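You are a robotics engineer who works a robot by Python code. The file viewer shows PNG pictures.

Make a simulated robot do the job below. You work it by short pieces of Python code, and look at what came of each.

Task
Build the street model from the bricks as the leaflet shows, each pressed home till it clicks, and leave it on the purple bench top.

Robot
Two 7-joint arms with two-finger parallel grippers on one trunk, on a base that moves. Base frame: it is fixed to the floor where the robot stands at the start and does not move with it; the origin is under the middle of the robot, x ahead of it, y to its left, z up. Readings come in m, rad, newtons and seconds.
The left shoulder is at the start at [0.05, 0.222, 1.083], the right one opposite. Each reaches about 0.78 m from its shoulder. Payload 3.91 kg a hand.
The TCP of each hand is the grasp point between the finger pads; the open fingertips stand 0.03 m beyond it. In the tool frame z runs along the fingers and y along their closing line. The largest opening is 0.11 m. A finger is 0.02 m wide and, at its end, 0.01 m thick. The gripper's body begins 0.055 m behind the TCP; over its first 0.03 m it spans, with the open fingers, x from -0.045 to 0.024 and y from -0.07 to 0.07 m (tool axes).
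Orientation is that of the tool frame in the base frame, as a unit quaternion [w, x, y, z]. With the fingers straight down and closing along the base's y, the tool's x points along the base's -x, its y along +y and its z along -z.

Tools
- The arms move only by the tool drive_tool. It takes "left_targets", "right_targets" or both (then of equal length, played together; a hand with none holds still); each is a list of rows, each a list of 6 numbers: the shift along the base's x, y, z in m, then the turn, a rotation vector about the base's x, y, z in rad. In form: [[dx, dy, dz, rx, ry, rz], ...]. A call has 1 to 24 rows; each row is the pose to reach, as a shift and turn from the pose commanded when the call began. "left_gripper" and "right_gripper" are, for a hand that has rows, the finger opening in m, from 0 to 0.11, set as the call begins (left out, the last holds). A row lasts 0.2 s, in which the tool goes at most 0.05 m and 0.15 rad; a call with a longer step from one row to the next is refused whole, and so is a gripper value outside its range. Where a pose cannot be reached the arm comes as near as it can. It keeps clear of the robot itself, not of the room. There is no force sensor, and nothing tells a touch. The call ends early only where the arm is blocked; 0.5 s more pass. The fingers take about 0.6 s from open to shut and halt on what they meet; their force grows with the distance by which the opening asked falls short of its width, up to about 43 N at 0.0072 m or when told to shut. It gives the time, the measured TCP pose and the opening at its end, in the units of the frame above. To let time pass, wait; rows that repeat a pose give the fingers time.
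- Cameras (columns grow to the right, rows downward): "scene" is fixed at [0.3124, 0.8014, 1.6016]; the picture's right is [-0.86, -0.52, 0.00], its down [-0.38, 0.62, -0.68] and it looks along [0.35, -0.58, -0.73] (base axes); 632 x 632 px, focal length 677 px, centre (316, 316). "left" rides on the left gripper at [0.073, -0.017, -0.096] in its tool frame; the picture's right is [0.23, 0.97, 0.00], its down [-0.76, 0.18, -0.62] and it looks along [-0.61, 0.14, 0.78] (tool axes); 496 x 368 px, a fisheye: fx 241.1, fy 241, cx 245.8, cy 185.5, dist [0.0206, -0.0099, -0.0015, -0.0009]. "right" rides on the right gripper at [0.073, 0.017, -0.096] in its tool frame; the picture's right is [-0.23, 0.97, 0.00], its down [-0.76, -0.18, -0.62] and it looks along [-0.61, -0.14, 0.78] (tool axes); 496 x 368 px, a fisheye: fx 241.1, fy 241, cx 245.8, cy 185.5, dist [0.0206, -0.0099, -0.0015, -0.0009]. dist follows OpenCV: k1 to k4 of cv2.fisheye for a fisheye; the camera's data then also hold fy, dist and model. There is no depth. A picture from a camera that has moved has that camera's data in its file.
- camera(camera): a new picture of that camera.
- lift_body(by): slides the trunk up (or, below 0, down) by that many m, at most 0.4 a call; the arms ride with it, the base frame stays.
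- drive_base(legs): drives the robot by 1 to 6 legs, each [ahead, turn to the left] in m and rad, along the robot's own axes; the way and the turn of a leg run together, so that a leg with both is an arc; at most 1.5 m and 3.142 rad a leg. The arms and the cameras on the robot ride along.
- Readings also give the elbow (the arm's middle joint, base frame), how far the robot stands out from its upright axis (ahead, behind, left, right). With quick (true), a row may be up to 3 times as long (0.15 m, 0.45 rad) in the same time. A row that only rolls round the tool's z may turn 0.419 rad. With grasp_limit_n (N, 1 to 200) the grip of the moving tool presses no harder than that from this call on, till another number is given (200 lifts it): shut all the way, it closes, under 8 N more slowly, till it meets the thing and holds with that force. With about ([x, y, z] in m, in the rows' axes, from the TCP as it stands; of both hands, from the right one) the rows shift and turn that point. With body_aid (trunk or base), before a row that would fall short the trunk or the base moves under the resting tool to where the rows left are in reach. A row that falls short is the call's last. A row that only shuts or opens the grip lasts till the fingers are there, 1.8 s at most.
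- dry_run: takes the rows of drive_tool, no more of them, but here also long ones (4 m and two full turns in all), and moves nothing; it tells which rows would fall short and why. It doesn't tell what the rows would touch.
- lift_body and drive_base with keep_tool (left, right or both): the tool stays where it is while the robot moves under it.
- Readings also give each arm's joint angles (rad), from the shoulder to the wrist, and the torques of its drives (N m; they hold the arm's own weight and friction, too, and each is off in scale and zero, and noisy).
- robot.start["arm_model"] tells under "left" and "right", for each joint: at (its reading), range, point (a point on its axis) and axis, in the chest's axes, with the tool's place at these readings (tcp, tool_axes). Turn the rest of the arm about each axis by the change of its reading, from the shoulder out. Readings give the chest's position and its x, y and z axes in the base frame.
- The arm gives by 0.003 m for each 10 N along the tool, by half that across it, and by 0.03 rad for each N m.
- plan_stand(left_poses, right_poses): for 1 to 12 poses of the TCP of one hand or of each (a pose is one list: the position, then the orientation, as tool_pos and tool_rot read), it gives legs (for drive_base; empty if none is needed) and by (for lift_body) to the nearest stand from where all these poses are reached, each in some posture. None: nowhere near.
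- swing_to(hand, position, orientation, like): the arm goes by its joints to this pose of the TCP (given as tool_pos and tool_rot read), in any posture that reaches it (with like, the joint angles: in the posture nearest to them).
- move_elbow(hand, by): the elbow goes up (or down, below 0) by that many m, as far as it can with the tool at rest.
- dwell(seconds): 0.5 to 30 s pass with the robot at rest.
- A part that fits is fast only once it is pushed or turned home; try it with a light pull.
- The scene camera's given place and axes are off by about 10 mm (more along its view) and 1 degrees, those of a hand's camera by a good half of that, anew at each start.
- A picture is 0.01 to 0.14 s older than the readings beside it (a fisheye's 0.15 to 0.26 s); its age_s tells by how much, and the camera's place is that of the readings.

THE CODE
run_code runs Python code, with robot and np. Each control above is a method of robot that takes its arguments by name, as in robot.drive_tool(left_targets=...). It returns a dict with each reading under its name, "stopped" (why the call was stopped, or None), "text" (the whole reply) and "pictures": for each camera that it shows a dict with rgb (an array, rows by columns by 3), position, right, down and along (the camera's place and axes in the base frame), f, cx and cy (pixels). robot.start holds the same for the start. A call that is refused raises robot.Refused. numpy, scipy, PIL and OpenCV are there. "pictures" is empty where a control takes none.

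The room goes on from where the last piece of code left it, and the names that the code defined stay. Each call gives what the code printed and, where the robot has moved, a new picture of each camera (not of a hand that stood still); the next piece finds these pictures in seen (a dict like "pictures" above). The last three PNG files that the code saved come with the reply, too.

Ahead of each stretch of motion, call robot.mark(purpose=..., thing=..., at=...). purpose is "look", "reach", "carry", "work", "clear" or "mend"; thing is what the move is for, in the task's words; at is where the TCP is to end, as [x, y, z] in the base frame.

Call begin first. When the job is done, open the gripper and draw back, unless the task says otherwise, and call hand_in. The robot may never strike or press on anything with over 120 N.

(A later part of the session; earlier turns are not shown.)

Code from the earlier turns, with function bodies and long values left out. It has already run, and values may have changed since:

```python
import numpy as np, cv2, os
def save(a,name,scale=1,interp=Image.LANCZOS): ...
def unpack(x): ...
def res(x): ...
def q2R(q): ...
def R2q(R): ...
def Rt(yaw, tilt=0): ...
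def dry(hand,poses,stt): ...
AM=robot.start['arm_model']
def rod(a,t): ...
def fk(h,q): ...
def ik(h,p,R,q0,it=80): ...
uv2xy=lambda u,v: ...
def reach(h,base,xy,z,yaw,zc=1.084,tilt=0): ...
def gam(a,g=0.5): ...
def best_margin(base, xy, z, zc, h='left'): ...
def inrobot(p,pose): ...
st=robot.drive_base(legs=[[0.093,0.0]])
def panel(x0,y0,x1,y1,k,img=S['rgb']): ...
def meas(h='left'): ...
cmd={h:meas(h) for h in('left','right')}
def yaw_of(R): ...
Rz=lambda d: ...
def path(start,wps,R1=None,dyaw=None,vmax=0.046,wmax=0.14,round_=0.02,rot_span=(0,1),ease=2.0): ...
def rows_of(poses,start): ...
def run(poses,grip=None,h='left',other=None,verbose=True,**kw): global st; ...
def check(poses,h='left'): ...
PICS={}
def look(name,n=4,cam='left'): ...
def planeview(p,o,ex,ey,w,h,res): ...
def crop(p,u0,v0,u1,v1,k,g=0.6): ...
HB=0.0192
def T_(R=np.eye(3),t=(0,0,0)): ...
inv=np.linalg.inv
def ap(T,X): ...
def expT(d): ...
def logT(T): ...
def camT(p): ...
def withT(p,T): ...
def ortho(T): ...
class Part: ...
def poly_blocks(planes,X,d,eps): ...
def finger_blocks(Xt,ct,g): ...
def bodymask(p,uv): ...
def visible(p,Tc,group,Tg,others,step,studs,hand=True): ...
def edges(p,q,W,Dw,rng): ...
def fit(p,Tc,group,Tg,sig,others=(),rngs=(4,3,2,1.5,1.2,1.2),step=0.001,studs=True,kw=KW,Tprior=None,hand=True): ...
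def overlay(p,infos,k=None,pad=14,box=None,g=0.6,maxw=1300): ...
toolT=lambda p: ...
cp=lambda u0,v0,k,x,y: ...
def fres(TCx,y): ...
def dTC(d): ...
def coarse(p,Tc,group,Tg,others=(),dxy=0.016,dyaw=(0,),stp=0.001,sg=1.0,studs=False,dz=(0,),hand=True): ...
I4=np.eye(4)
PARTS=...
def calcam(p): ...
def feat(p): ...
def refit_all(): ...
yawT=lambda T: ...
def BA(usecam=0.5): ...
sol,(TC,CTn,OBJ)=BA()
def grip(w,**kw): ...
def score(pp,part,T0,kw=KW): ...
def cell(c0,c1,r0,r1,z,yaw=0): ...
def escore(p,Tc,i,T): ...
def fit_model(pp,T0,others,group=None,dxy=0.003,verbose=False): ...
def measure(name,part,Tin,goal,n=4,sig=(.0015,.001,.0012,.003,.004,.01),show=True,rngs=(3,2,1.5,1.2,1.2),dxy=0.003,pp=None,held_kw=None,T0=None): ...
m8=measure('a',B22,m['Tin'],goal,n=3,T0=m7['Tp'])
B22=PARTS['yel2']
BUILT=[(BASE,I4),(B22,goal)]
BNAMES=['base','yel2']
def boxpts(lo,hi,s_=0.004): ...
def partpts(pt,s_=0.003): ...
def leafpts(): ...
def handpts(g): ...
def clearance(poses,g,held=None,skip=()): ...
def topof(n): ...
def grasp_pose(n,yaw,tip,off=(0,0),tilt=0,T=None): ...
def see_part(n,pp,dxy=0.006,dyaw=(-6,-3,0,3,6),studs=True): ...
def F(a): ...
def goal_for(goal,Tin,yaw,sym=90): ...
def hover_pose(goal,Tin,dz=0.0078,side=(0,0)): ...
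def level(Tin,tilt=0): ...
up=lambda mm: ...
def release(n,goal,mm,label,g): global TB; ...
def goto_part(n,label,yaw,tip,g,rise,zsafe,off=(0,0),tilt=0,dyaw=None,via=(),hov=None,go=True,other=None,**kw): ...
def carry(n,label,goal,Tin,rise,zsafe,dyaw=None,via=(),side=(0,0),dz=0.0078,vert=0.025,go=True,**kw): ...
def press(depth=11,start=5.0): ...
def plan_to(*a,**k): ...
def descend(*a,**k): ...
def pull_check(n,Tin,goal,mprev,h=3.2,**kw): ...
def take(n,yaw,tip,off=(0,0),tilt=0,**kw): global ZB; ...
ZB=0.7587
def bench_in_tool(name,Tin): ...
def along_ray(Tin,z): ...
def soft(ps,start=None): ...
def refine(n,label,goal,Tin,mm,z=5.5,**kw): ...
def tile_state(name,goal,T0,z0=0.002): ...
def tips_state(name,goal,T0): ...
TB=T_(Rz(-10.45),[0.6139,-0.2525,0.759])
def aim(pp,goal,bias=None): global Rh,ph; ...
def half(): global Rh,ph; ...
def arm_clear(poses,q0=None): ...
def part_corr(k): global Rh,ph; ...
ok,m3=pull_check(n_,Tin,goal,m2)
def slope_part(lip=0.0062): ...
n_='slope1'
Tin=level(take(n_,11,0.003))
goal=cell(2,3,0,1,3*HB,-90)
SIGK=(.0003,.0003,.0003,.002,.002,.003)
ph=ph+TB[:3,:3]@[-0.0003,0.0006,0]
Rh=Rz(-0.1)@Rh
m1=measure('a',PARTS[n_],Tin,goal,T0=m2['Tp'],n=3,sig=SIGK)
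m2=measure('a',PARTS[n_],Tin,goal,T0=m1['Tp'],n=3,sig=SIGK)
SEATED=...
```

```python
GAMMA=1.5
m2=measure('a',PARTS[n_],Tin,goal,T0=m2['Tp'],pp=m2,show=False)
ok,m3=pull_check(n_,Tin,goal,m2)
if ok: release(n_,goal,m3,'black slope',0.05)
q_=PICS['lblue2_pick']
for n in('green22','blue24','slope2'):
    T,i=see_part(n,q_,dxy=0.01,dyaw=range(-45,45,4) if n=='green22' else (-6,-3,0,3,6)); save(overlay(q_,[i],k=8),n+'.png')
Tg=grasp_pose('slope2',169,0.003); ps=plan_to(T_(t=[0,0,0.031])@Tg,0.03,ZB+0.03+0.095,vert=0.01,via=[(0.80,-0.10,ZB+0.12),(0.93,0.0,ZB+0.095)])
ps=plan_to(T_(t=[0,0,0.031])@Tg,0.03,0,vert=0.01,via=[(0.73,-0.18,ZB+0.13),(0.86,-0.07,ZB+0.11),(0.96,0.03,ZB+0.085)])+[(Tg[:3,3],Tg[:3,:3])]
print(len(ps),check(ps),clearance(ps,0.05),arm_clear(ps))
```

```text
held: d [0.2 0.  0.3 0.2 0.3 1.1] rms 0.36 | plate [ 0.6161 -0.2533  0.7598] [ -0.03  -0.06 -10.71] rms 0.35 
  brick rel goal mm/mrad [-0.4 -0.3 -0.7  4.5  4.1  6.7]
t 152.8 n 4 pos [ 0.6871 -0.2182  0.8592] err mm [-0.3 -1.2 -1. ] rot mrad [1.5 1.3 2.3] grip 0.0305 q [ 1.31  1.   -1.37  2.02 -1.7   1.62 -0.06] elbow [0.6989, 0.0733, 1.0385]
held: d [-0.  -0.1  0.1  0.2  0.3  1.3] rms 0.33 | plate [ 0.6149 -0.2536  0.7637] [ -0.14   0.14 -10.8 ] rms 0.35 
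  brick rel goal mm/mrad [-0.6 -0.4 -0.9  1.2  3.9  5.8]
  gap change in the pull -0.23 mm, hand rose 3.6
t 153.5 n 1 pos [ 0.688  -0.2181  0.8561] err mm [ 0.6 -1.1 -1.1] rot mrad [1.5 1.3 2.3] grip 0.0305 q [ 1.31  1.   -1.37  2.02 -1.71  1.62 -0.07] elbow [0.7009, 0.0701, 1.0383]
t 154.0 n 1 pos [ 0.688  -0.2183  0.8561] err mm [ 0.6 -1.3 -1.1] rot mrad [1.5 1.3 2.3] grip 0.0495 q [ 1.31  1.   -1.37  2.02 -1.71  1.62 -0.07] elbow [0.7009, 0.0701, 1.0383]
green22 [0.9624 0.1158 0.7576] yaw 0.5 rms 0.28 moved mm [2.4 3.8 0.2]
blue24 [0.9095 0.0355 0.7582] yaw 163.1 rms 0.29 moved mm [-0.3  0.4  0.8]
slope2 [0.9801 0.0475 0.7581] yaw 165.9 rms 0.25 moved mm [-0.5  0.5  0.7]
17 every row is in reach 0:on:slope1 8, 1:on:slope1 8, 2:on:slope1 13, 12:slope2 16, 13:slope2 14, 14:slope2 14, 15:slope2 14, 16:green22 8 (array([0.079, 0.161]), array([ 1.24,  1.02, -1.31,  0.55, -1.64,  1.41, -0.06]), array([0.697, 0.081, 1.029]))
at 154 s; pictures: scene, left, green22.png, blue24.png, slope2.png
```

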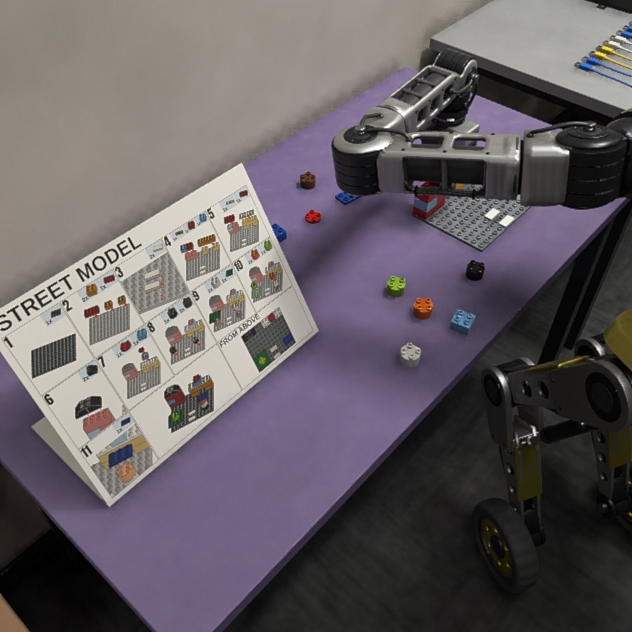

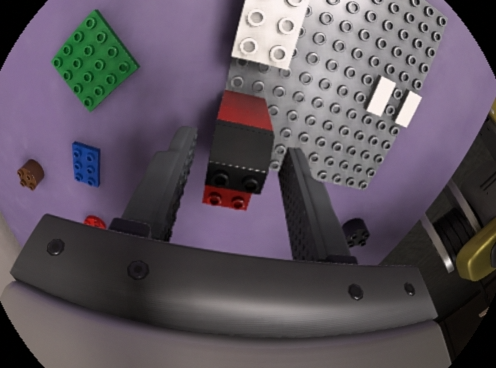

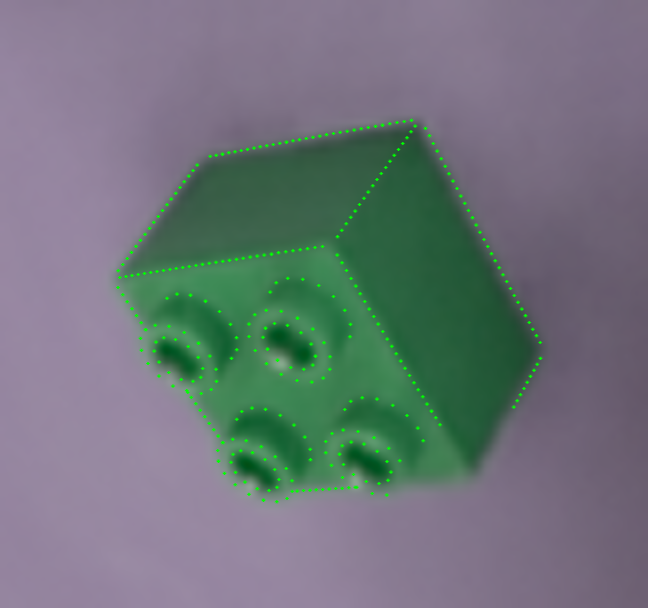

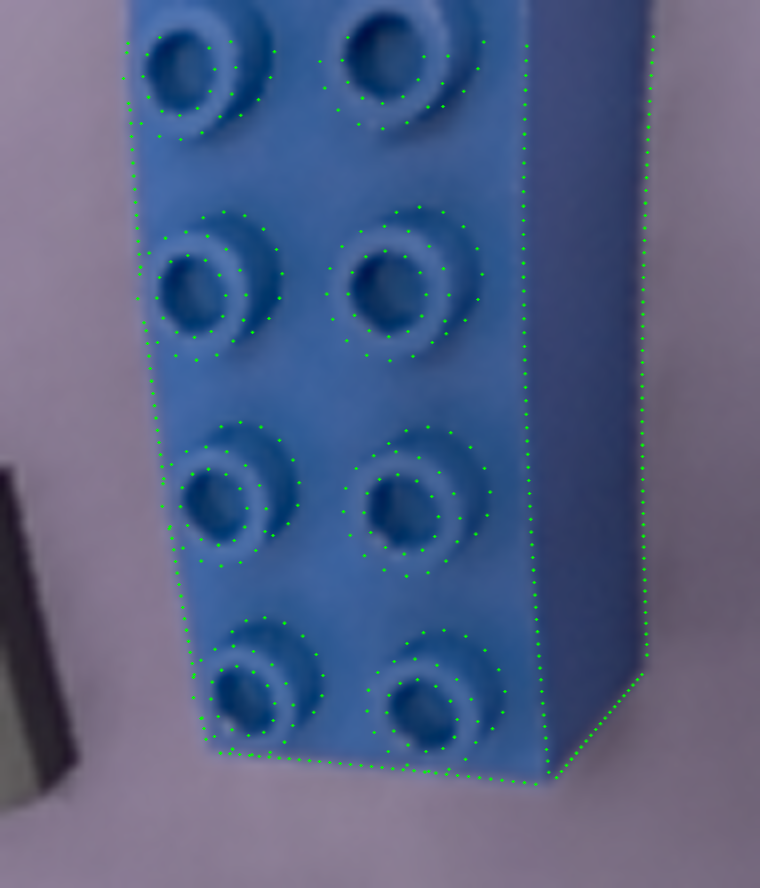

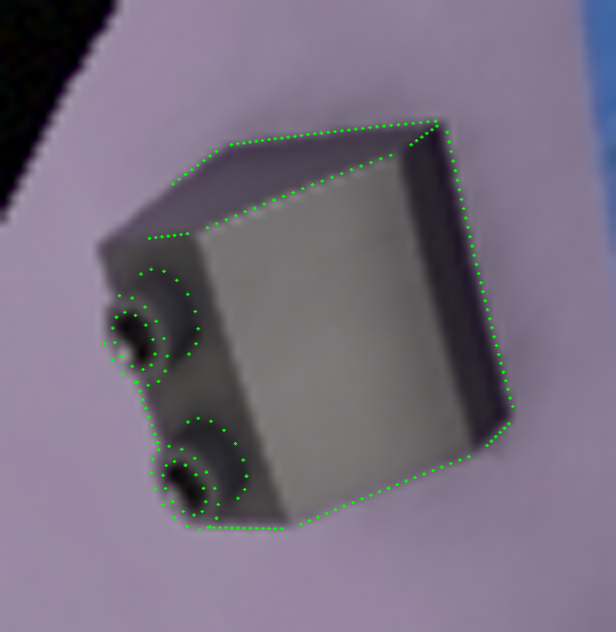

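```python
pp=goto_part('slope2','black slope',169,0.003,0.05,0.03,0,via=[(0.73,-0.18,ZB+0.13),(0.86,-0.07,ZB+0.11),(0.96,0.03,ZB+0.085)])
```

```text
16 every row is in reach | 0:on:slope1 8, 1:on:slope1 8, 2:on:slope1 13, 12:slope2 16, 13:slope2 15, 14:slope2 15, 15:slope2 15, 16:green22 8
t 157.4 n 16 pos [0.9802 0.0475 0.8225] err mm [ 0.1  0.  -0.9] rot mrad [ 0.5  4.  -1.1] grip 0.0495 q [ 1.3   1.05 -1.3   0.6  -1.67  1.48 -0.04] elbow [0.698, 0.0859, 1.0406]
slope2 [0.9785 0.0481 0.7586] yaw 165.9 rms 0.39 moved mm [-1.6  0.6  0.5]
at 157 s; pictures: scene, left, a.png
```

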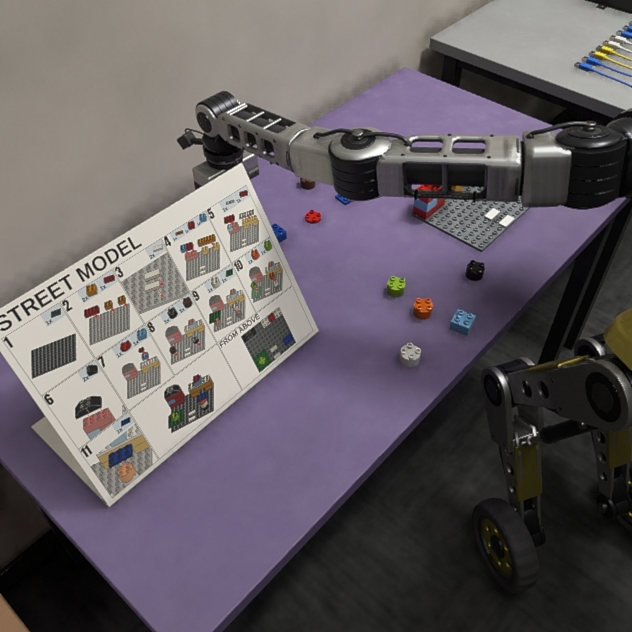

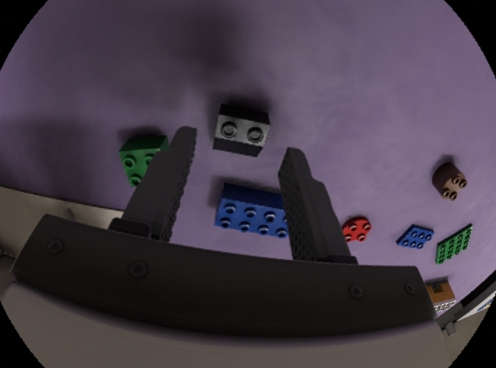

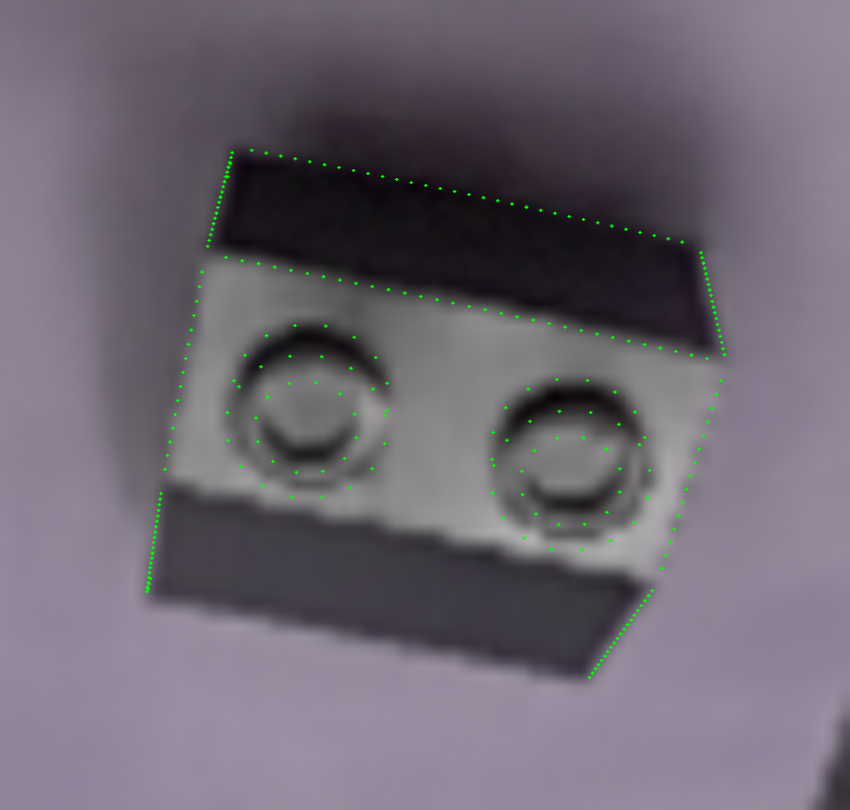

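```python
def slope_back(lip):
    s_=slope_part(lip); s_.lines+=[((s_.a,-s_.b,lip),(s_.a,s_.b,lip)),((0,-s_.b,HB),(0,s_.b,HB))]; return s_
for lip in (0.005,0.0058,0.0064,0.007):
    T,i=fit(pp,toolT(pp)@TC,[(slope_back(lip),I4)],OBJ['slope2'],[.005,.005,.003,.003,.003,.1],rngs=(2,1.5,1.2,1.2)); print(lip,T[:3,3].round(4),i['rms'].round(3))
PARTS['slope2']=slope_back(0.0062); see_part('slope2',pp)
n_='slope2'; Tin=level(take(n_,169,0.003))
goal=cell(0,1,0,1,3*HB,90); print(yaw_of((TB@goal@inv(Tin))[:3,:3]))
```

```text
0.005 [0.9786 0.0481 0.7587] 0.504
0.0058 [0.9786 0.0481 0.7589] 0.463
0.0064 [0.9785 0.0481 0.7585] 0.397
0.007 [0.9784 0.0481 0.758 ] 0.356
slope2 [0.9785 0.0481 0.7586] yaw 165.9 rms 0.41 moved mm [0.  0.  0.1]
t 158.6 n 5 pos [0.9797 0.0481 0.7923] err mm [ 1.3 -0.  -0.2] rot mrad [ 1.   7.9 -1.2] grip 0.0495 q [ 1.23  1.02 -1.3   0.55 -1.65  1.42 -0.07] elbow [0.696, 0.0782, 1.0306]
t 159.6 n 1 pos [0.9794 0.0476 0.7922] err mm [ 1.  -0.5 -0.3] rot mrad [2.7 5.7 0.8] grip 0.0306 q [ 1.23  1.03 -1.3   0.56 -1.65  1.42 -0.06] elbow [0.6981, 0.0815, 1.029]
open: in tool [ 0.4  1.  33.3] ideal [-0.  0. 33.] z 0.759 rms 0.48
shut: in tool [ 0.7 -0.1 32.6] d [-0.3 -0.1  0.6  0.1 -7.  -0.6] rms 0.47
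79.23089609561059
at 160 s; pictures: scene, left, grasp.png
```

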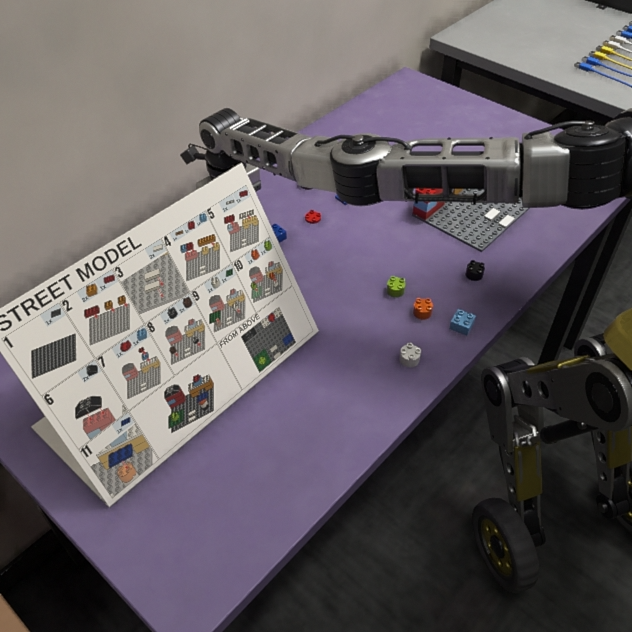

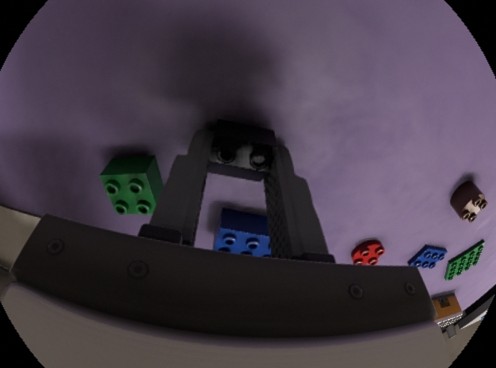

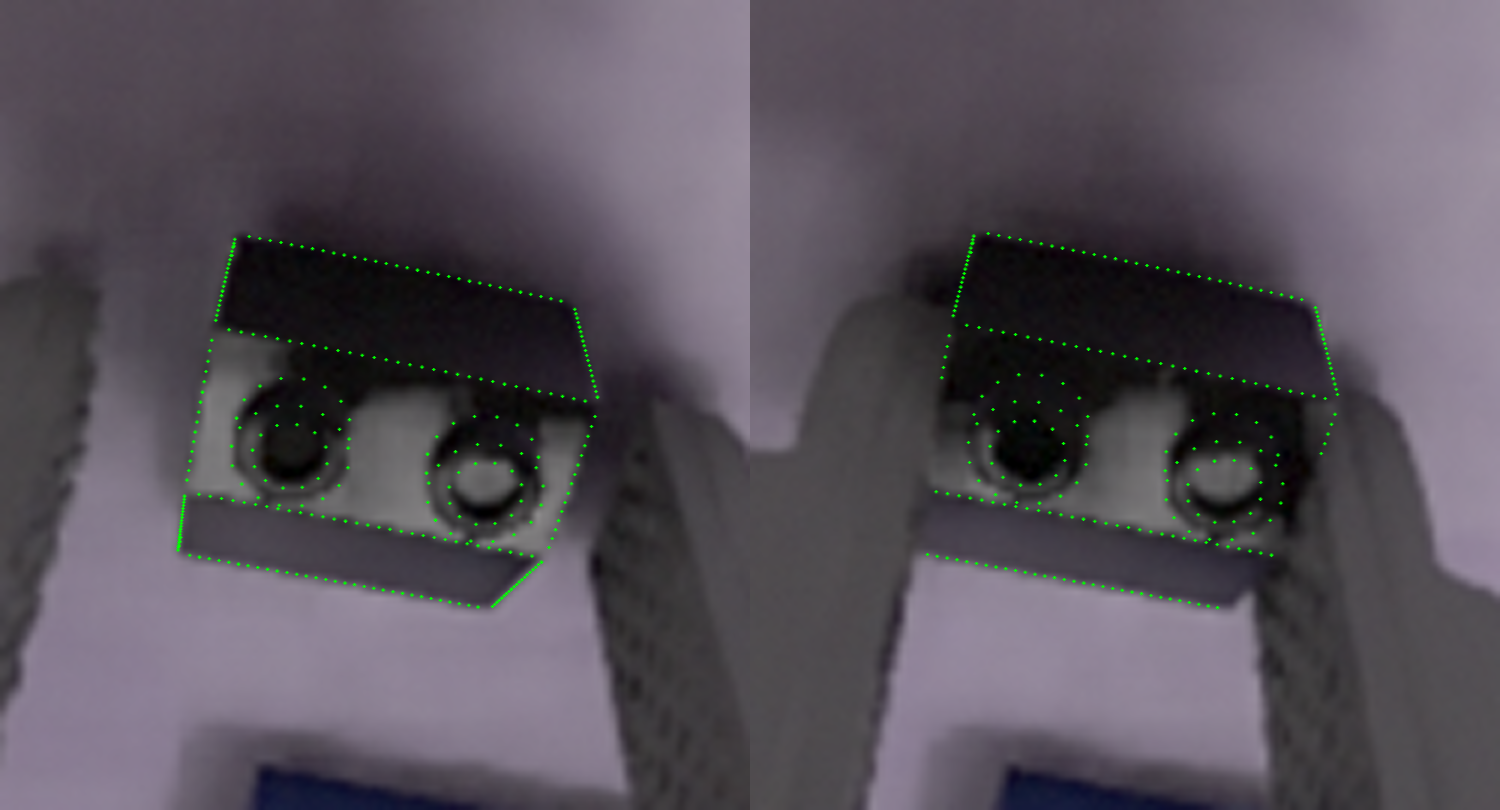

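```python
def slope_gen(lip,xr,back=True):
    s_=Part('slope',2,2,HB); a,b,h=s_.a,s_.b,HB; e_=1e-7
    n=np.array([h-lip,0,a-xr]); n/=np.linalg.norm(n); s_.planes[-1]=(n,n[2]*h+n[0]*xr)
    prof=[(-a,e_),(a,e_),(a,lip),(xr,h),(-a,h)]; s_.lines=[]
    for i,(x,z) in enumerate(prof):
        x2,z2=prof[(i+1)%5]; s_.lines+=[((x,b,z),(x2,b,z2)),((x,-b,z),(x2,-b,z2))]
        if back or i not in(2,3): s_.lines.append(((x,-b,z),(x,b,z)))
    return s_
best=[]
for lip in (0.006,0.0065,0.007,0.0075,0.008):
    for xr in (0,0.0004,0.0008):
        r_=[fit(q_,toolT(q_)@TC,[(slope_gen(lip,xr),I4)],q_['fit'][0],[.003,.003,.003,.003,.003,.03],rngs=(1.5,1.2,1.2)) for q_ in (PICS['slope2_pick'],PICS['slope2_open'],PICS['slope2_shut'])]
        best.append((np.mean([a[1]['rms'] for a in r_]).round(3),lip,xr,(ap(inv(toolT(PICS['slope2_shut'])),r_[2][0][:3,3])*1000).round(1)))
best.sort(key=lambda a:a[0]); print(*best[:5],sep='\n')
_,lip,xr,tt=best[0]; PARTS['slope2']=slope_gen(lip,xr); Tin[:3,3]=[tt[0]/1000,0.0001,tt[2]/1000]
m=carry(n_,'black slope',goal,Tin,0.03,0,vert=0.022,side=(0,0.0035),via=[(0.95,0.02,ZB+0.095),(0.80,-0.10,ZB+0.13)],sig=(.001,.0003,.001,.003,.003,.005))
```

```text
(np.float64(0.348), 0.007, 0, array([ 0.5,  0. , 33.2]))
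(np.float64(0.349), 0.0075, 0, array([ 0.2,  0.1, 34. ]))
(np.float64(0.383), 0.0075, 0.0004, array([ 0.2,  0.1, 34.1]))
(np.float64(0.385), 0.008, 0.0004, array([-0.2,  0.3, 35. ]))
(np.float64(0.388), 0.008, 0, array([-0.1,  0.3, 34.7]))
17 every row is in reach yaw 79 | 11:on:slope1 18, 12:on:slope1 5, 13:on:slope1 4, 14:on:red24a 4, 15:on:red24a 3, 16:on:red24a 3
t 163.2 n 17 pos [ 0.6945 -0.1829  0.8633] err mm [ 0.9  0.2 -0.7] rot mrad [-2.8  0.3  3.8] grip 0.0306 q [ 1.32  1.13 -1.36  2.09 -1.67  1.61 -0.13] elbow [0.6892, 0.1032, 1.0438]
held: d [-0.3 -0.2  0.4 -0.4 -2.7  0.4] rms 0.40 | plate [ 0.6168 -0.2528  0.7586] [ -0.11  -0.11 -10.7 ] rms 0.37 
  brick rel goal mm/mrad [ 2.1  0.4  7.9  1.2 -1.8  2.4]
  off (plate axes) mm [-0.51  1.88  7.88] yaw corr -0.14
at 163 s; pictures: scene, left, a.png
```

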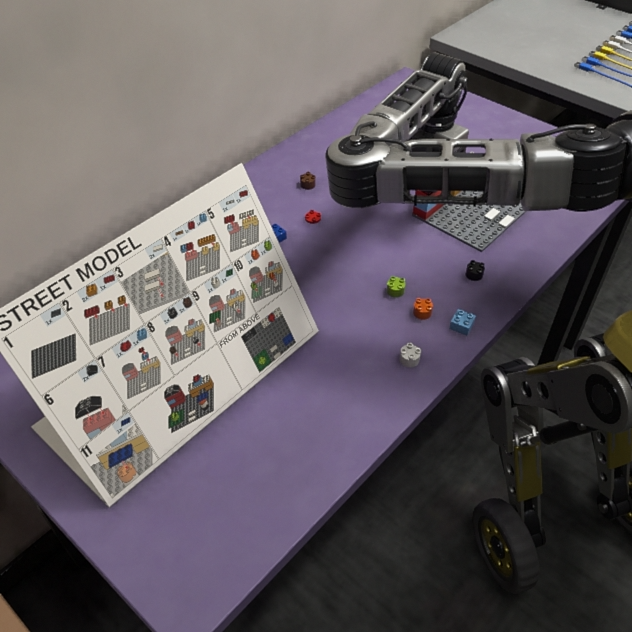

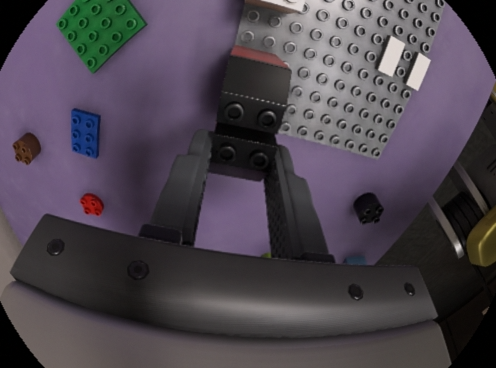

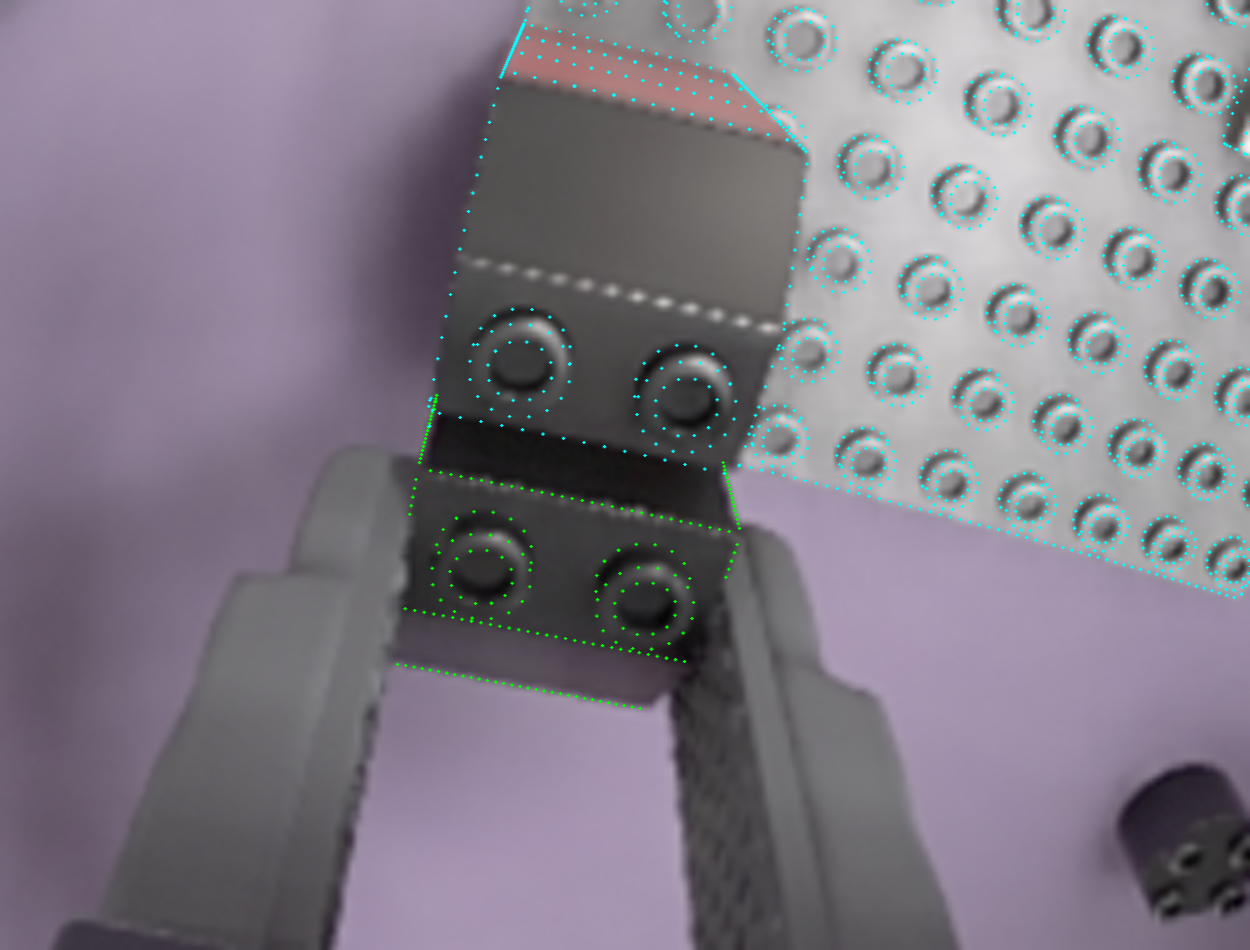

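```python
SIGS=(.001,.0003,.001,.003,.003,.005)
print(m['Tin'][:3,3]*1000)
m1,e,dy=refine(n_,'black slope',goal,Tin,m,z=5.4,sig=SIGS); print(m1['Tin'][:3,3]*1000)
save(overlay(m1,[m1['ib'],m1['ip']],k=10,box=(195,80,305,190),g=0.45),'a.png')
```

```text
[ 0.80942453 -0.06507077 32.8218067 ]
t 163.9 n 3 pos [ 0.6938 -0.1846  0.8604] err mm [-0.   0.5 -1.1] rot mrad [-2.8  0.3  6.2] grip 0.0306 q [ 1.31  1.12 -1.36  2.08 -1.68  1.6  -0.13] elbow [0.6905, 0.1054, 1.044]
held: d [-0.4 -0.1  0.5 -0.2 -2.1  0.9] rms 0.41 | plate [ 0.616  -0.2527  0.7583] [ -0.08  -0.12 -10.72] rms 0.37 
  brick rel goal mm/mrad [ 0.3  0.1  5.4  1.7 -0.7  3.2]
  off (plate axes) mm [-0.2   0.08  5.4 ] yaw corr -0.19
[8.87677505e-01 7.29410311e-04 3.26992846e+01]
at 164 s; pictures: scene, a.png
```

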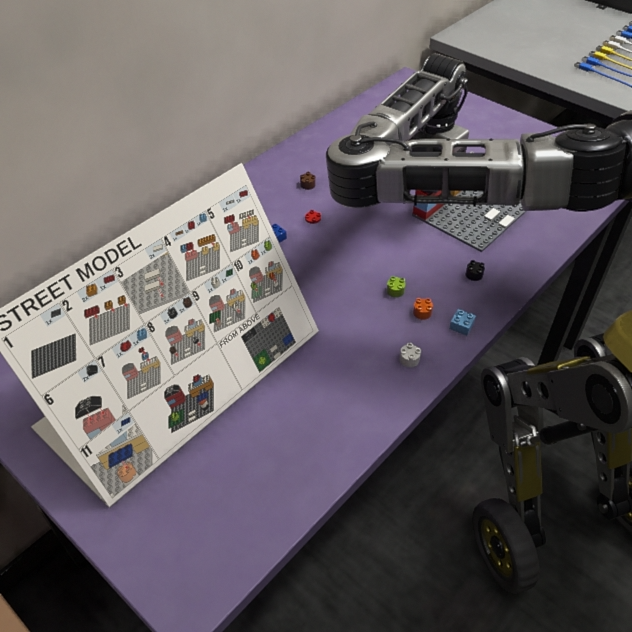

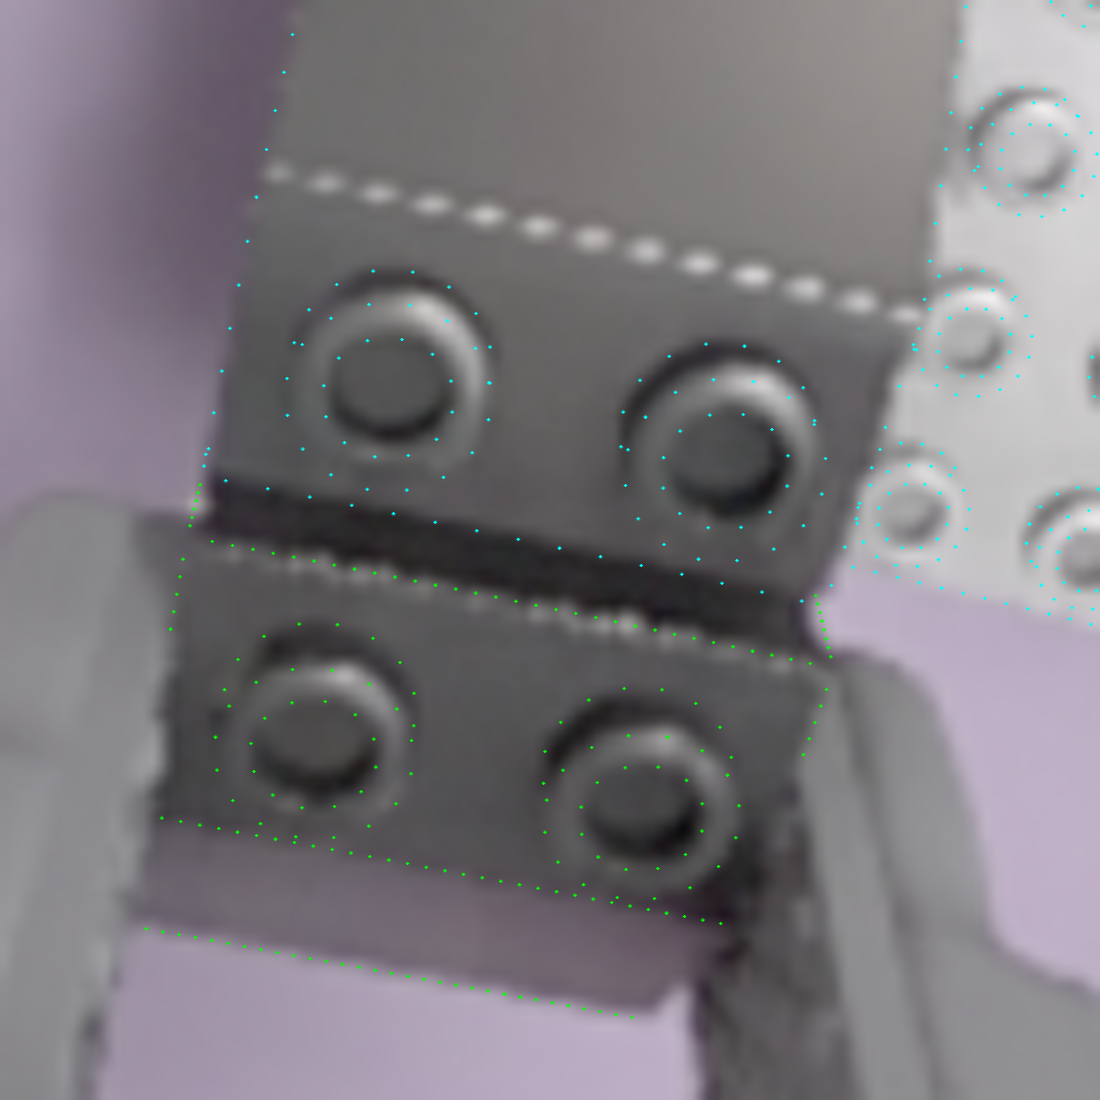

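```python
def local(pp,names,held,sig=(.002,.002,.0005,.002,.002,.004),at=None):
    """refit the model on the named parts only, turning about the place of work"""
    Tc=toolT(pp)@TC; A_=T_(t=at[:3,3]); grp=[(BUILT[BNAMES.index(n)][0],inv(A_)@BUILT[BNAMES.index(n)][1]) for n in names]
    oth=[(held,pp['Tb'])]+[(pt,pp['Tp']@T) for n,(pt,T) in zip(BNAMES,BUILT) if n not in names]
    T,i=fit(pp,Tc,grp,pp['Tp']@A_,sig,others=oth,rngs=(2,1.5,1.2,1.2)); print('  local shift mm/mrad',(i['x']*1000).round(2),'rms %.2f'%i['rms'])
    q_=dict(pp); q_['Tp']=T@inv(A_); q_['ip']=i; return q_
ml=local(m1,['slope1'],PARTS[n_],at=goal,sig=(.002,.002,.002,.002,.002,.004)); aim(ml,goal)
ml=local(m1,['slope1'],PARTS[n_],at=goal); e,dy=aim(ml,goal)
save(overlay(ml,[ml['ib'],ml['ip']],k=8,box=(195,45,305,190),g=0.45),'a.png')
```

```text
local shift mm/mrad [-0.12 -0.03 -0.34  0.8  -0.03 -0.47] rms 0.46
  off (plate axes) mm [-0.08  0.11  5.74] yaw corr -0.21
  local shift mm/mrad [-0.08 -0.06 -0.19  0.91 -0.06 -0.72] rms 0.46
  off (plate axes) mm [-0.12  0.14  5.59] yaw corr -0.23
at 164 s; pictures: a.png
```

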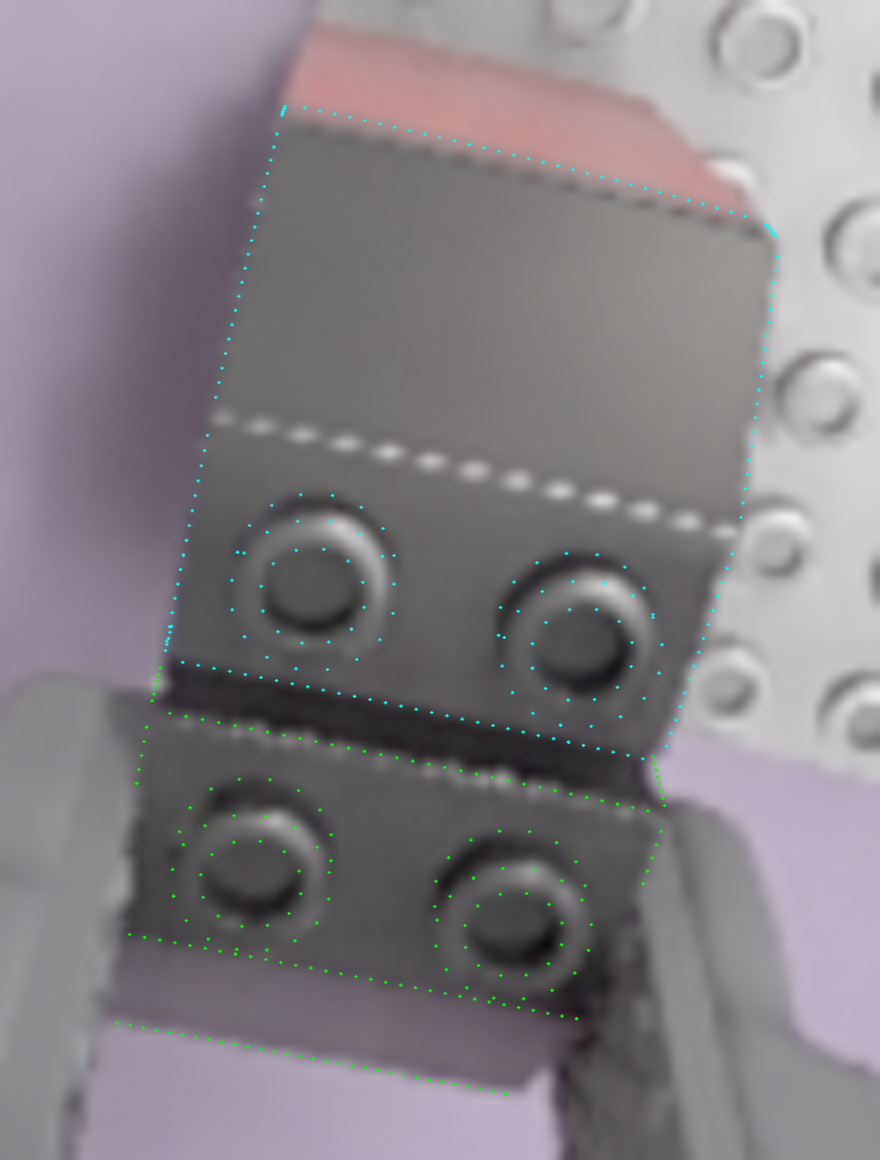

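```python
part_corr(0.3); ph=ph+TB[:3,:3]@[0,-0.0002,0]
press(12,start=4.8); m2=measure('a',PARTS[n_],Tin,goal,T0=m1['Tp'],n=3,sig=SIGS)
```

```text
t 165.7 n 8 pos [ 0.6943 -0.1862  0.857 ] err mm [ 0.5 -0.9 13.1] rot mrad [-2.1 -6.9 -1.1] grip 0.0306 q [ 1.3   1.12 -1.36  2.08 -1.7   1.59 -0.14] elbow [0.6914, 0.1032, 1.0407]
  torques [-0.01, -0.25, -1.79, -0.95, -0.76, -1.22, 0.01]
held: d [-0.7 -0.4  1.  -0.4  0.1  2.2] rms 0.38 | plate [ 0.6166 -0.2536  0.7599] [ -0.05  -0.09 -10.72] rms 0.37 
  brick rel goal mm/mrad [-0.6 -0.4  0.9 -6.1  0.  -3.8]
at 166 s; pictures: scene, left, a.png
```

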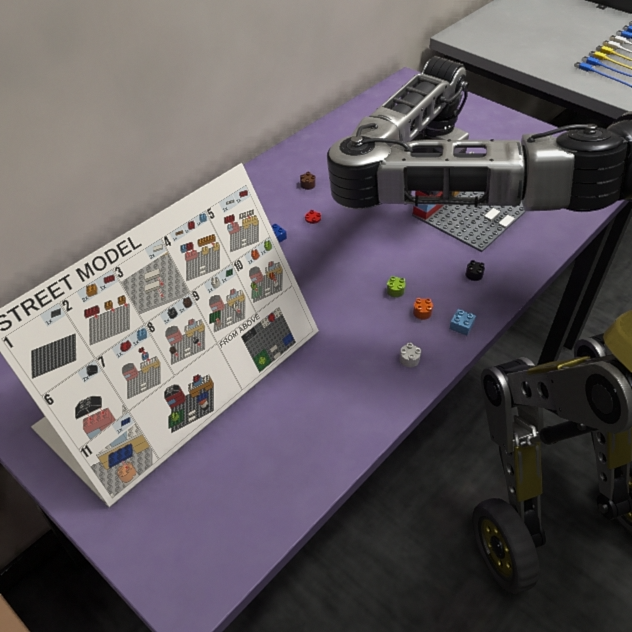

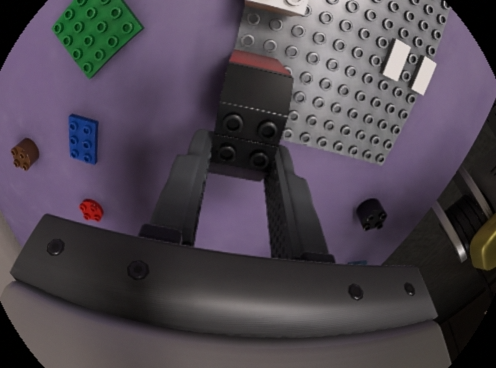

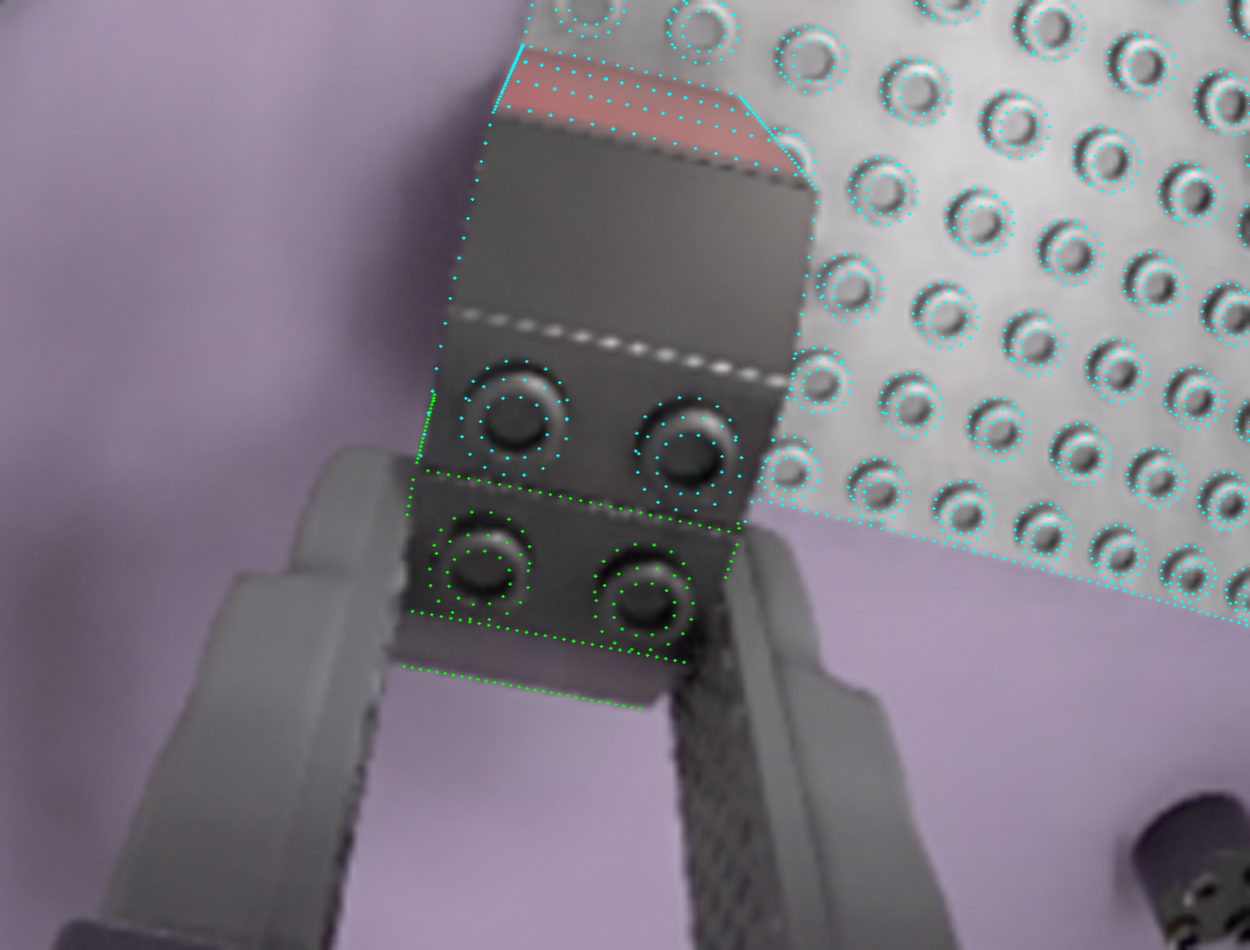

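```python
ok,m3=pull_check(n_,Tin,goal,m2,sig=SIGS)
if ok: release(n_,goal,m3,'black slope',0.052)
Rc_=np.array(st['chest axes']).T; pc_=np.array(st['chest position']); lim=np.array(AM['left']['range']); rng_=np.random.default_rng(0)
def margin(T,dz):
    best=(-1,None)
    for k in range(14):
        q0=np.array([1.4,1.5,-1.8,2.0,-1.7,1.2,0])+rng_.normal(size=7)*[.5,.5,.4,.3,.4,.3,1]
        q,e,pt=ik('left',Rc_.T@(T[:3,3]-pc_-[0,0,dz]),Rc_.T@T[:3,:3],np.clip(q0,lim[:,0]+.05,lim[:,1]-.05),it=40)
        mg=np.minimum(q-lim[:,0],lim[:,1]-q).min() if e<1e-3 else -e
        if mg>best[0]: best=(round(mg,2),q.round(2))
    return best
for dz in (0.09,0.10,0.11,0.13):
    print(dz,'lblue',margin(T_(t=[0,0,0.032])@grasp_pose('lblue',91,0.006),dz),'brown',margin(grasp_pose('brown',72,0.008),dz))
```

```text
t 166.6 n 4 pos [ 0.6943 -0.1847  0.8573] err mm [ 0.5  0.6 -1.8] rot mrad [ 8.4 -0.8  1.8] grip 0.0306 q [ 1.3   1.11 -1.36  2.08 -1.69  1.61 -0.13] elbow [0.6933, 0.1021, 1.0443]
held: d [-0.4 -0.2  0.6 -0.  -0.4  1.9] rms 0.38 | plate [ 0.6163 -0.2514  0.7601] [  0.37   0.26 -10.58] rms 0.37 
  brick rel goal mm/mrad [-0.4 -0.2  0.4 -3.8 -2.4 -3.7]
  gap change in the pull -0.43 mm, hand rose 0.3
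t 167.3 n 1 pos [ 0.6933 -0.1864  0.856 ] err mm [-0.5 -1.1 -0.1] rot mrad [ 1.3 -1.5 -1.1] grip 0.0306 q [ 1.3   1.12 -1.36  2.08 -1.69  1.6  -0.13] elbow [0.6893, 0.1046, 1.0411]
t 167.9 n 1 pos [ 0.6945 -0.1847  0.8555] err mm [ 0.7  0.6 -0.6] rot mrad [ 1.3 -1.5 -1.1] grip 0.0516 q [ 1.3   1.12 -1.36  2.08 -1.7   1.6  -0.13] elbow [0.6893, 0.1046, 1.0411]
0.09 lblue (np.float64(-0.03), array([ 0.86,  1.86, -2.05,  2.49, -2.53,  0.78,  0.11])) brown (np.float64(0.53), array([ 1.18,  0.66, -1.43,  0.56, -1.65,  1.26, -1.32]))
0.1 lblue (np.float64(-0.03), array([ 0.46,  1.79, -1.74,  2.49, -2.67,  0.74,  0.31])) brown (np.float64(0.47), array([ 1.25,  0.63, -1.72,  0.51, -1.39,  1.18, -1.35]))
0.11 lblue (np.float64(-0.02), array([ 1.25,  1.87, -2.45,  2.49, -2.6 ,  0.88,  0.09])) brown (np.float64(0.4), array([ 1.16,  0.59, -1.45,  0.44, -1.62,  1.22, -1.38]))
0.13 lblue (np.float64(-0.0), array([ 0.84,  1.72, -2.15,  2.49, -2.78,  0.85,  0.37])) brown (np.float64(0.1), array([ 1.14,  0.44, -1.34,  0.14, -1.67,  1.19, -1.54]))
at 168 s; pictures: scene, left
```

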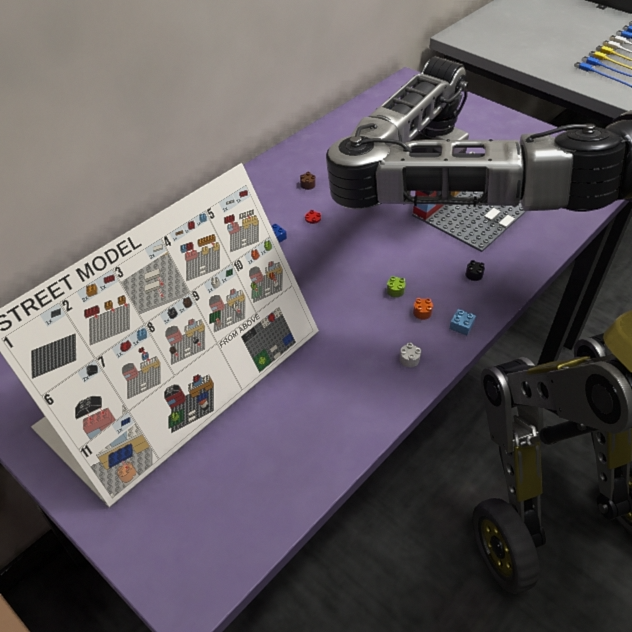

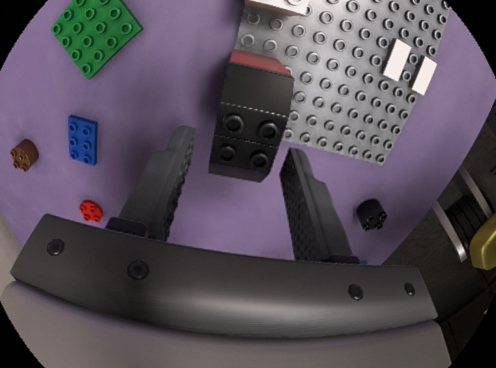

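```python
for dz in (0.115,):
    for n,yw,tl in [('lblue',1,-12),('lblue',1,-15),('black',95,0),('whiteR',79,0),('orange',120,0),('lime',105,0),('brown',72,0),('redR',89,0)]:
        print(dz,n,tl,margin(T_(t=[0,0,0.032])@grasp_pose(n,yw,0.006,tilt=tl),dz),margin(grasp_pose(n,yw,0.006,tilt=tl),dz)[0])
```

```text
0.115 lblue -12 (np.float64(0.06), array([ 0.97,  1.81, -2.06,  2.45, -2.19,  0.85, -1.67])) 0.16
0.115 lblue -15 (np.float64(0.1), array([ 0.72,  1.78, -1.82,  2.41, -2.08,  0.8 , -1.72])) 0.19
0.115 black 0 (np.float64(0.03), array([ 1.43,  1.2 , -2.37,  2.48, -2.41,  1.1 ,  0.71])) 0.13
0.115 whiteR 0 (np.float64(0.22), array([ 0.81,  2.1 , -2.08,  2.29, -2.31,  0.48, -0.55])) 0.3
0.115 orange 0 (np.float64(0.11), array([ 1.47,  1.96, -2.38,  2.4 , -2.29,  0.98,  0.36])) 0.2
0.115 lime 0 (np.float64(0.27), array([ 1.04,  1.73, -1.86,  2.24, -2.08,  0.91,  0.05])) 0.35
0.115 brown 0 (np.float64(0.55), array([ 1.14,  0.66, -1.25,  0.59, -1.8 ,  1.31, -1.31])) 0.34
0.115 redR 0 (np.float64(0.85), array([ 1.16,  1.14, -1.58,  1.28, -1.63,  1.15, -0.77])) 0.93
at 168 s; pictures: none, as the robot has not moved
```

```python
robot.mark(purpose='clear',thing='black slope',at=F(cmd['left'][0]+[0,0,0.118]))
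z0=st['chest position'][2]
st=robot.lift_body(by=0.118); print(st['text'])
for h in cmd: cmd[h]=(cmd[h][0]+[0,0,0.118],cmd[h][1]); print(h,((meas(h)[0]-cmd[h][0])*1000).round(1))
Tg=grasp_pose('lblue',1,0.007,tilt=-14)
ps=plan_to(T_(t=[0,0,0.027])@Tg,0.0,0,vert=0.008,via=[(0.66,-0.06,ZB+0.11),(0.58,0.02,ZB+0.075)])+[(Tg[:3,3],Tg[:3,:3])]
print(len(ps),check(ps),clearance(ps,0.052))
```

```text
t: 170.8
left_tool_pos: [0.6937, -0.1859, 0.9478]
left_tool_rot: [0.001, -0.636, 0.772, 0.0]
left_grip_width: 0.0516
left_joint angles: [1.292, 1.115, -1.367, 2.08, -1.702, 1.588, -0.133]
left_joint torques: [8.89, 1.22, 5.6, 0.78, 0.04, 0.03, 0.02]
left_elbow: [0.6938, 0.1031, 1.135]
right_tool_pos: [0.2804, -0.5425, 1.1429]
right_tool_rot: [0.0, 0.333, 0.943, -0.001]
right_grip_width: 0.1098
right_joint angles: [1.88, 1.286, -1.241, 2.26, -1.073, 1.979, -2.049]
right_joint torques: [4.71, -2.66, 3.33, -3.2, 0.04, -0.15, 0.05]
right_elbow: [0.0339, -0.6327, 1.2098]
trunk travel left (down, up): [-0.415, 0.068]
robot x, y, heading: [0.2364, -0.1529, -0.675]
stands out: [0.452, 0.293, 0.546, 0.568]
chest position: [0.2383, -0.1499, 1.172]
chest axes: [[0.7785, -0.6276, 0.0], [0.6276, 0.7785, 0.0], [0.0, 0.0, 1.0]]
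stopped: the arm was blocked (the scanner: something stands in the trunk's way); the commanded pose is now the measured one
left [ -0.1  -0.6 -26.3]
right [ -0.4   0.2 -24.6]
15 every row is in reach 10:lblue 18, 11:lblue 14, 12:lblue 14, 13:lblue 14, 14:lblue 10
at 171 s; pictures: scene, right, left
```

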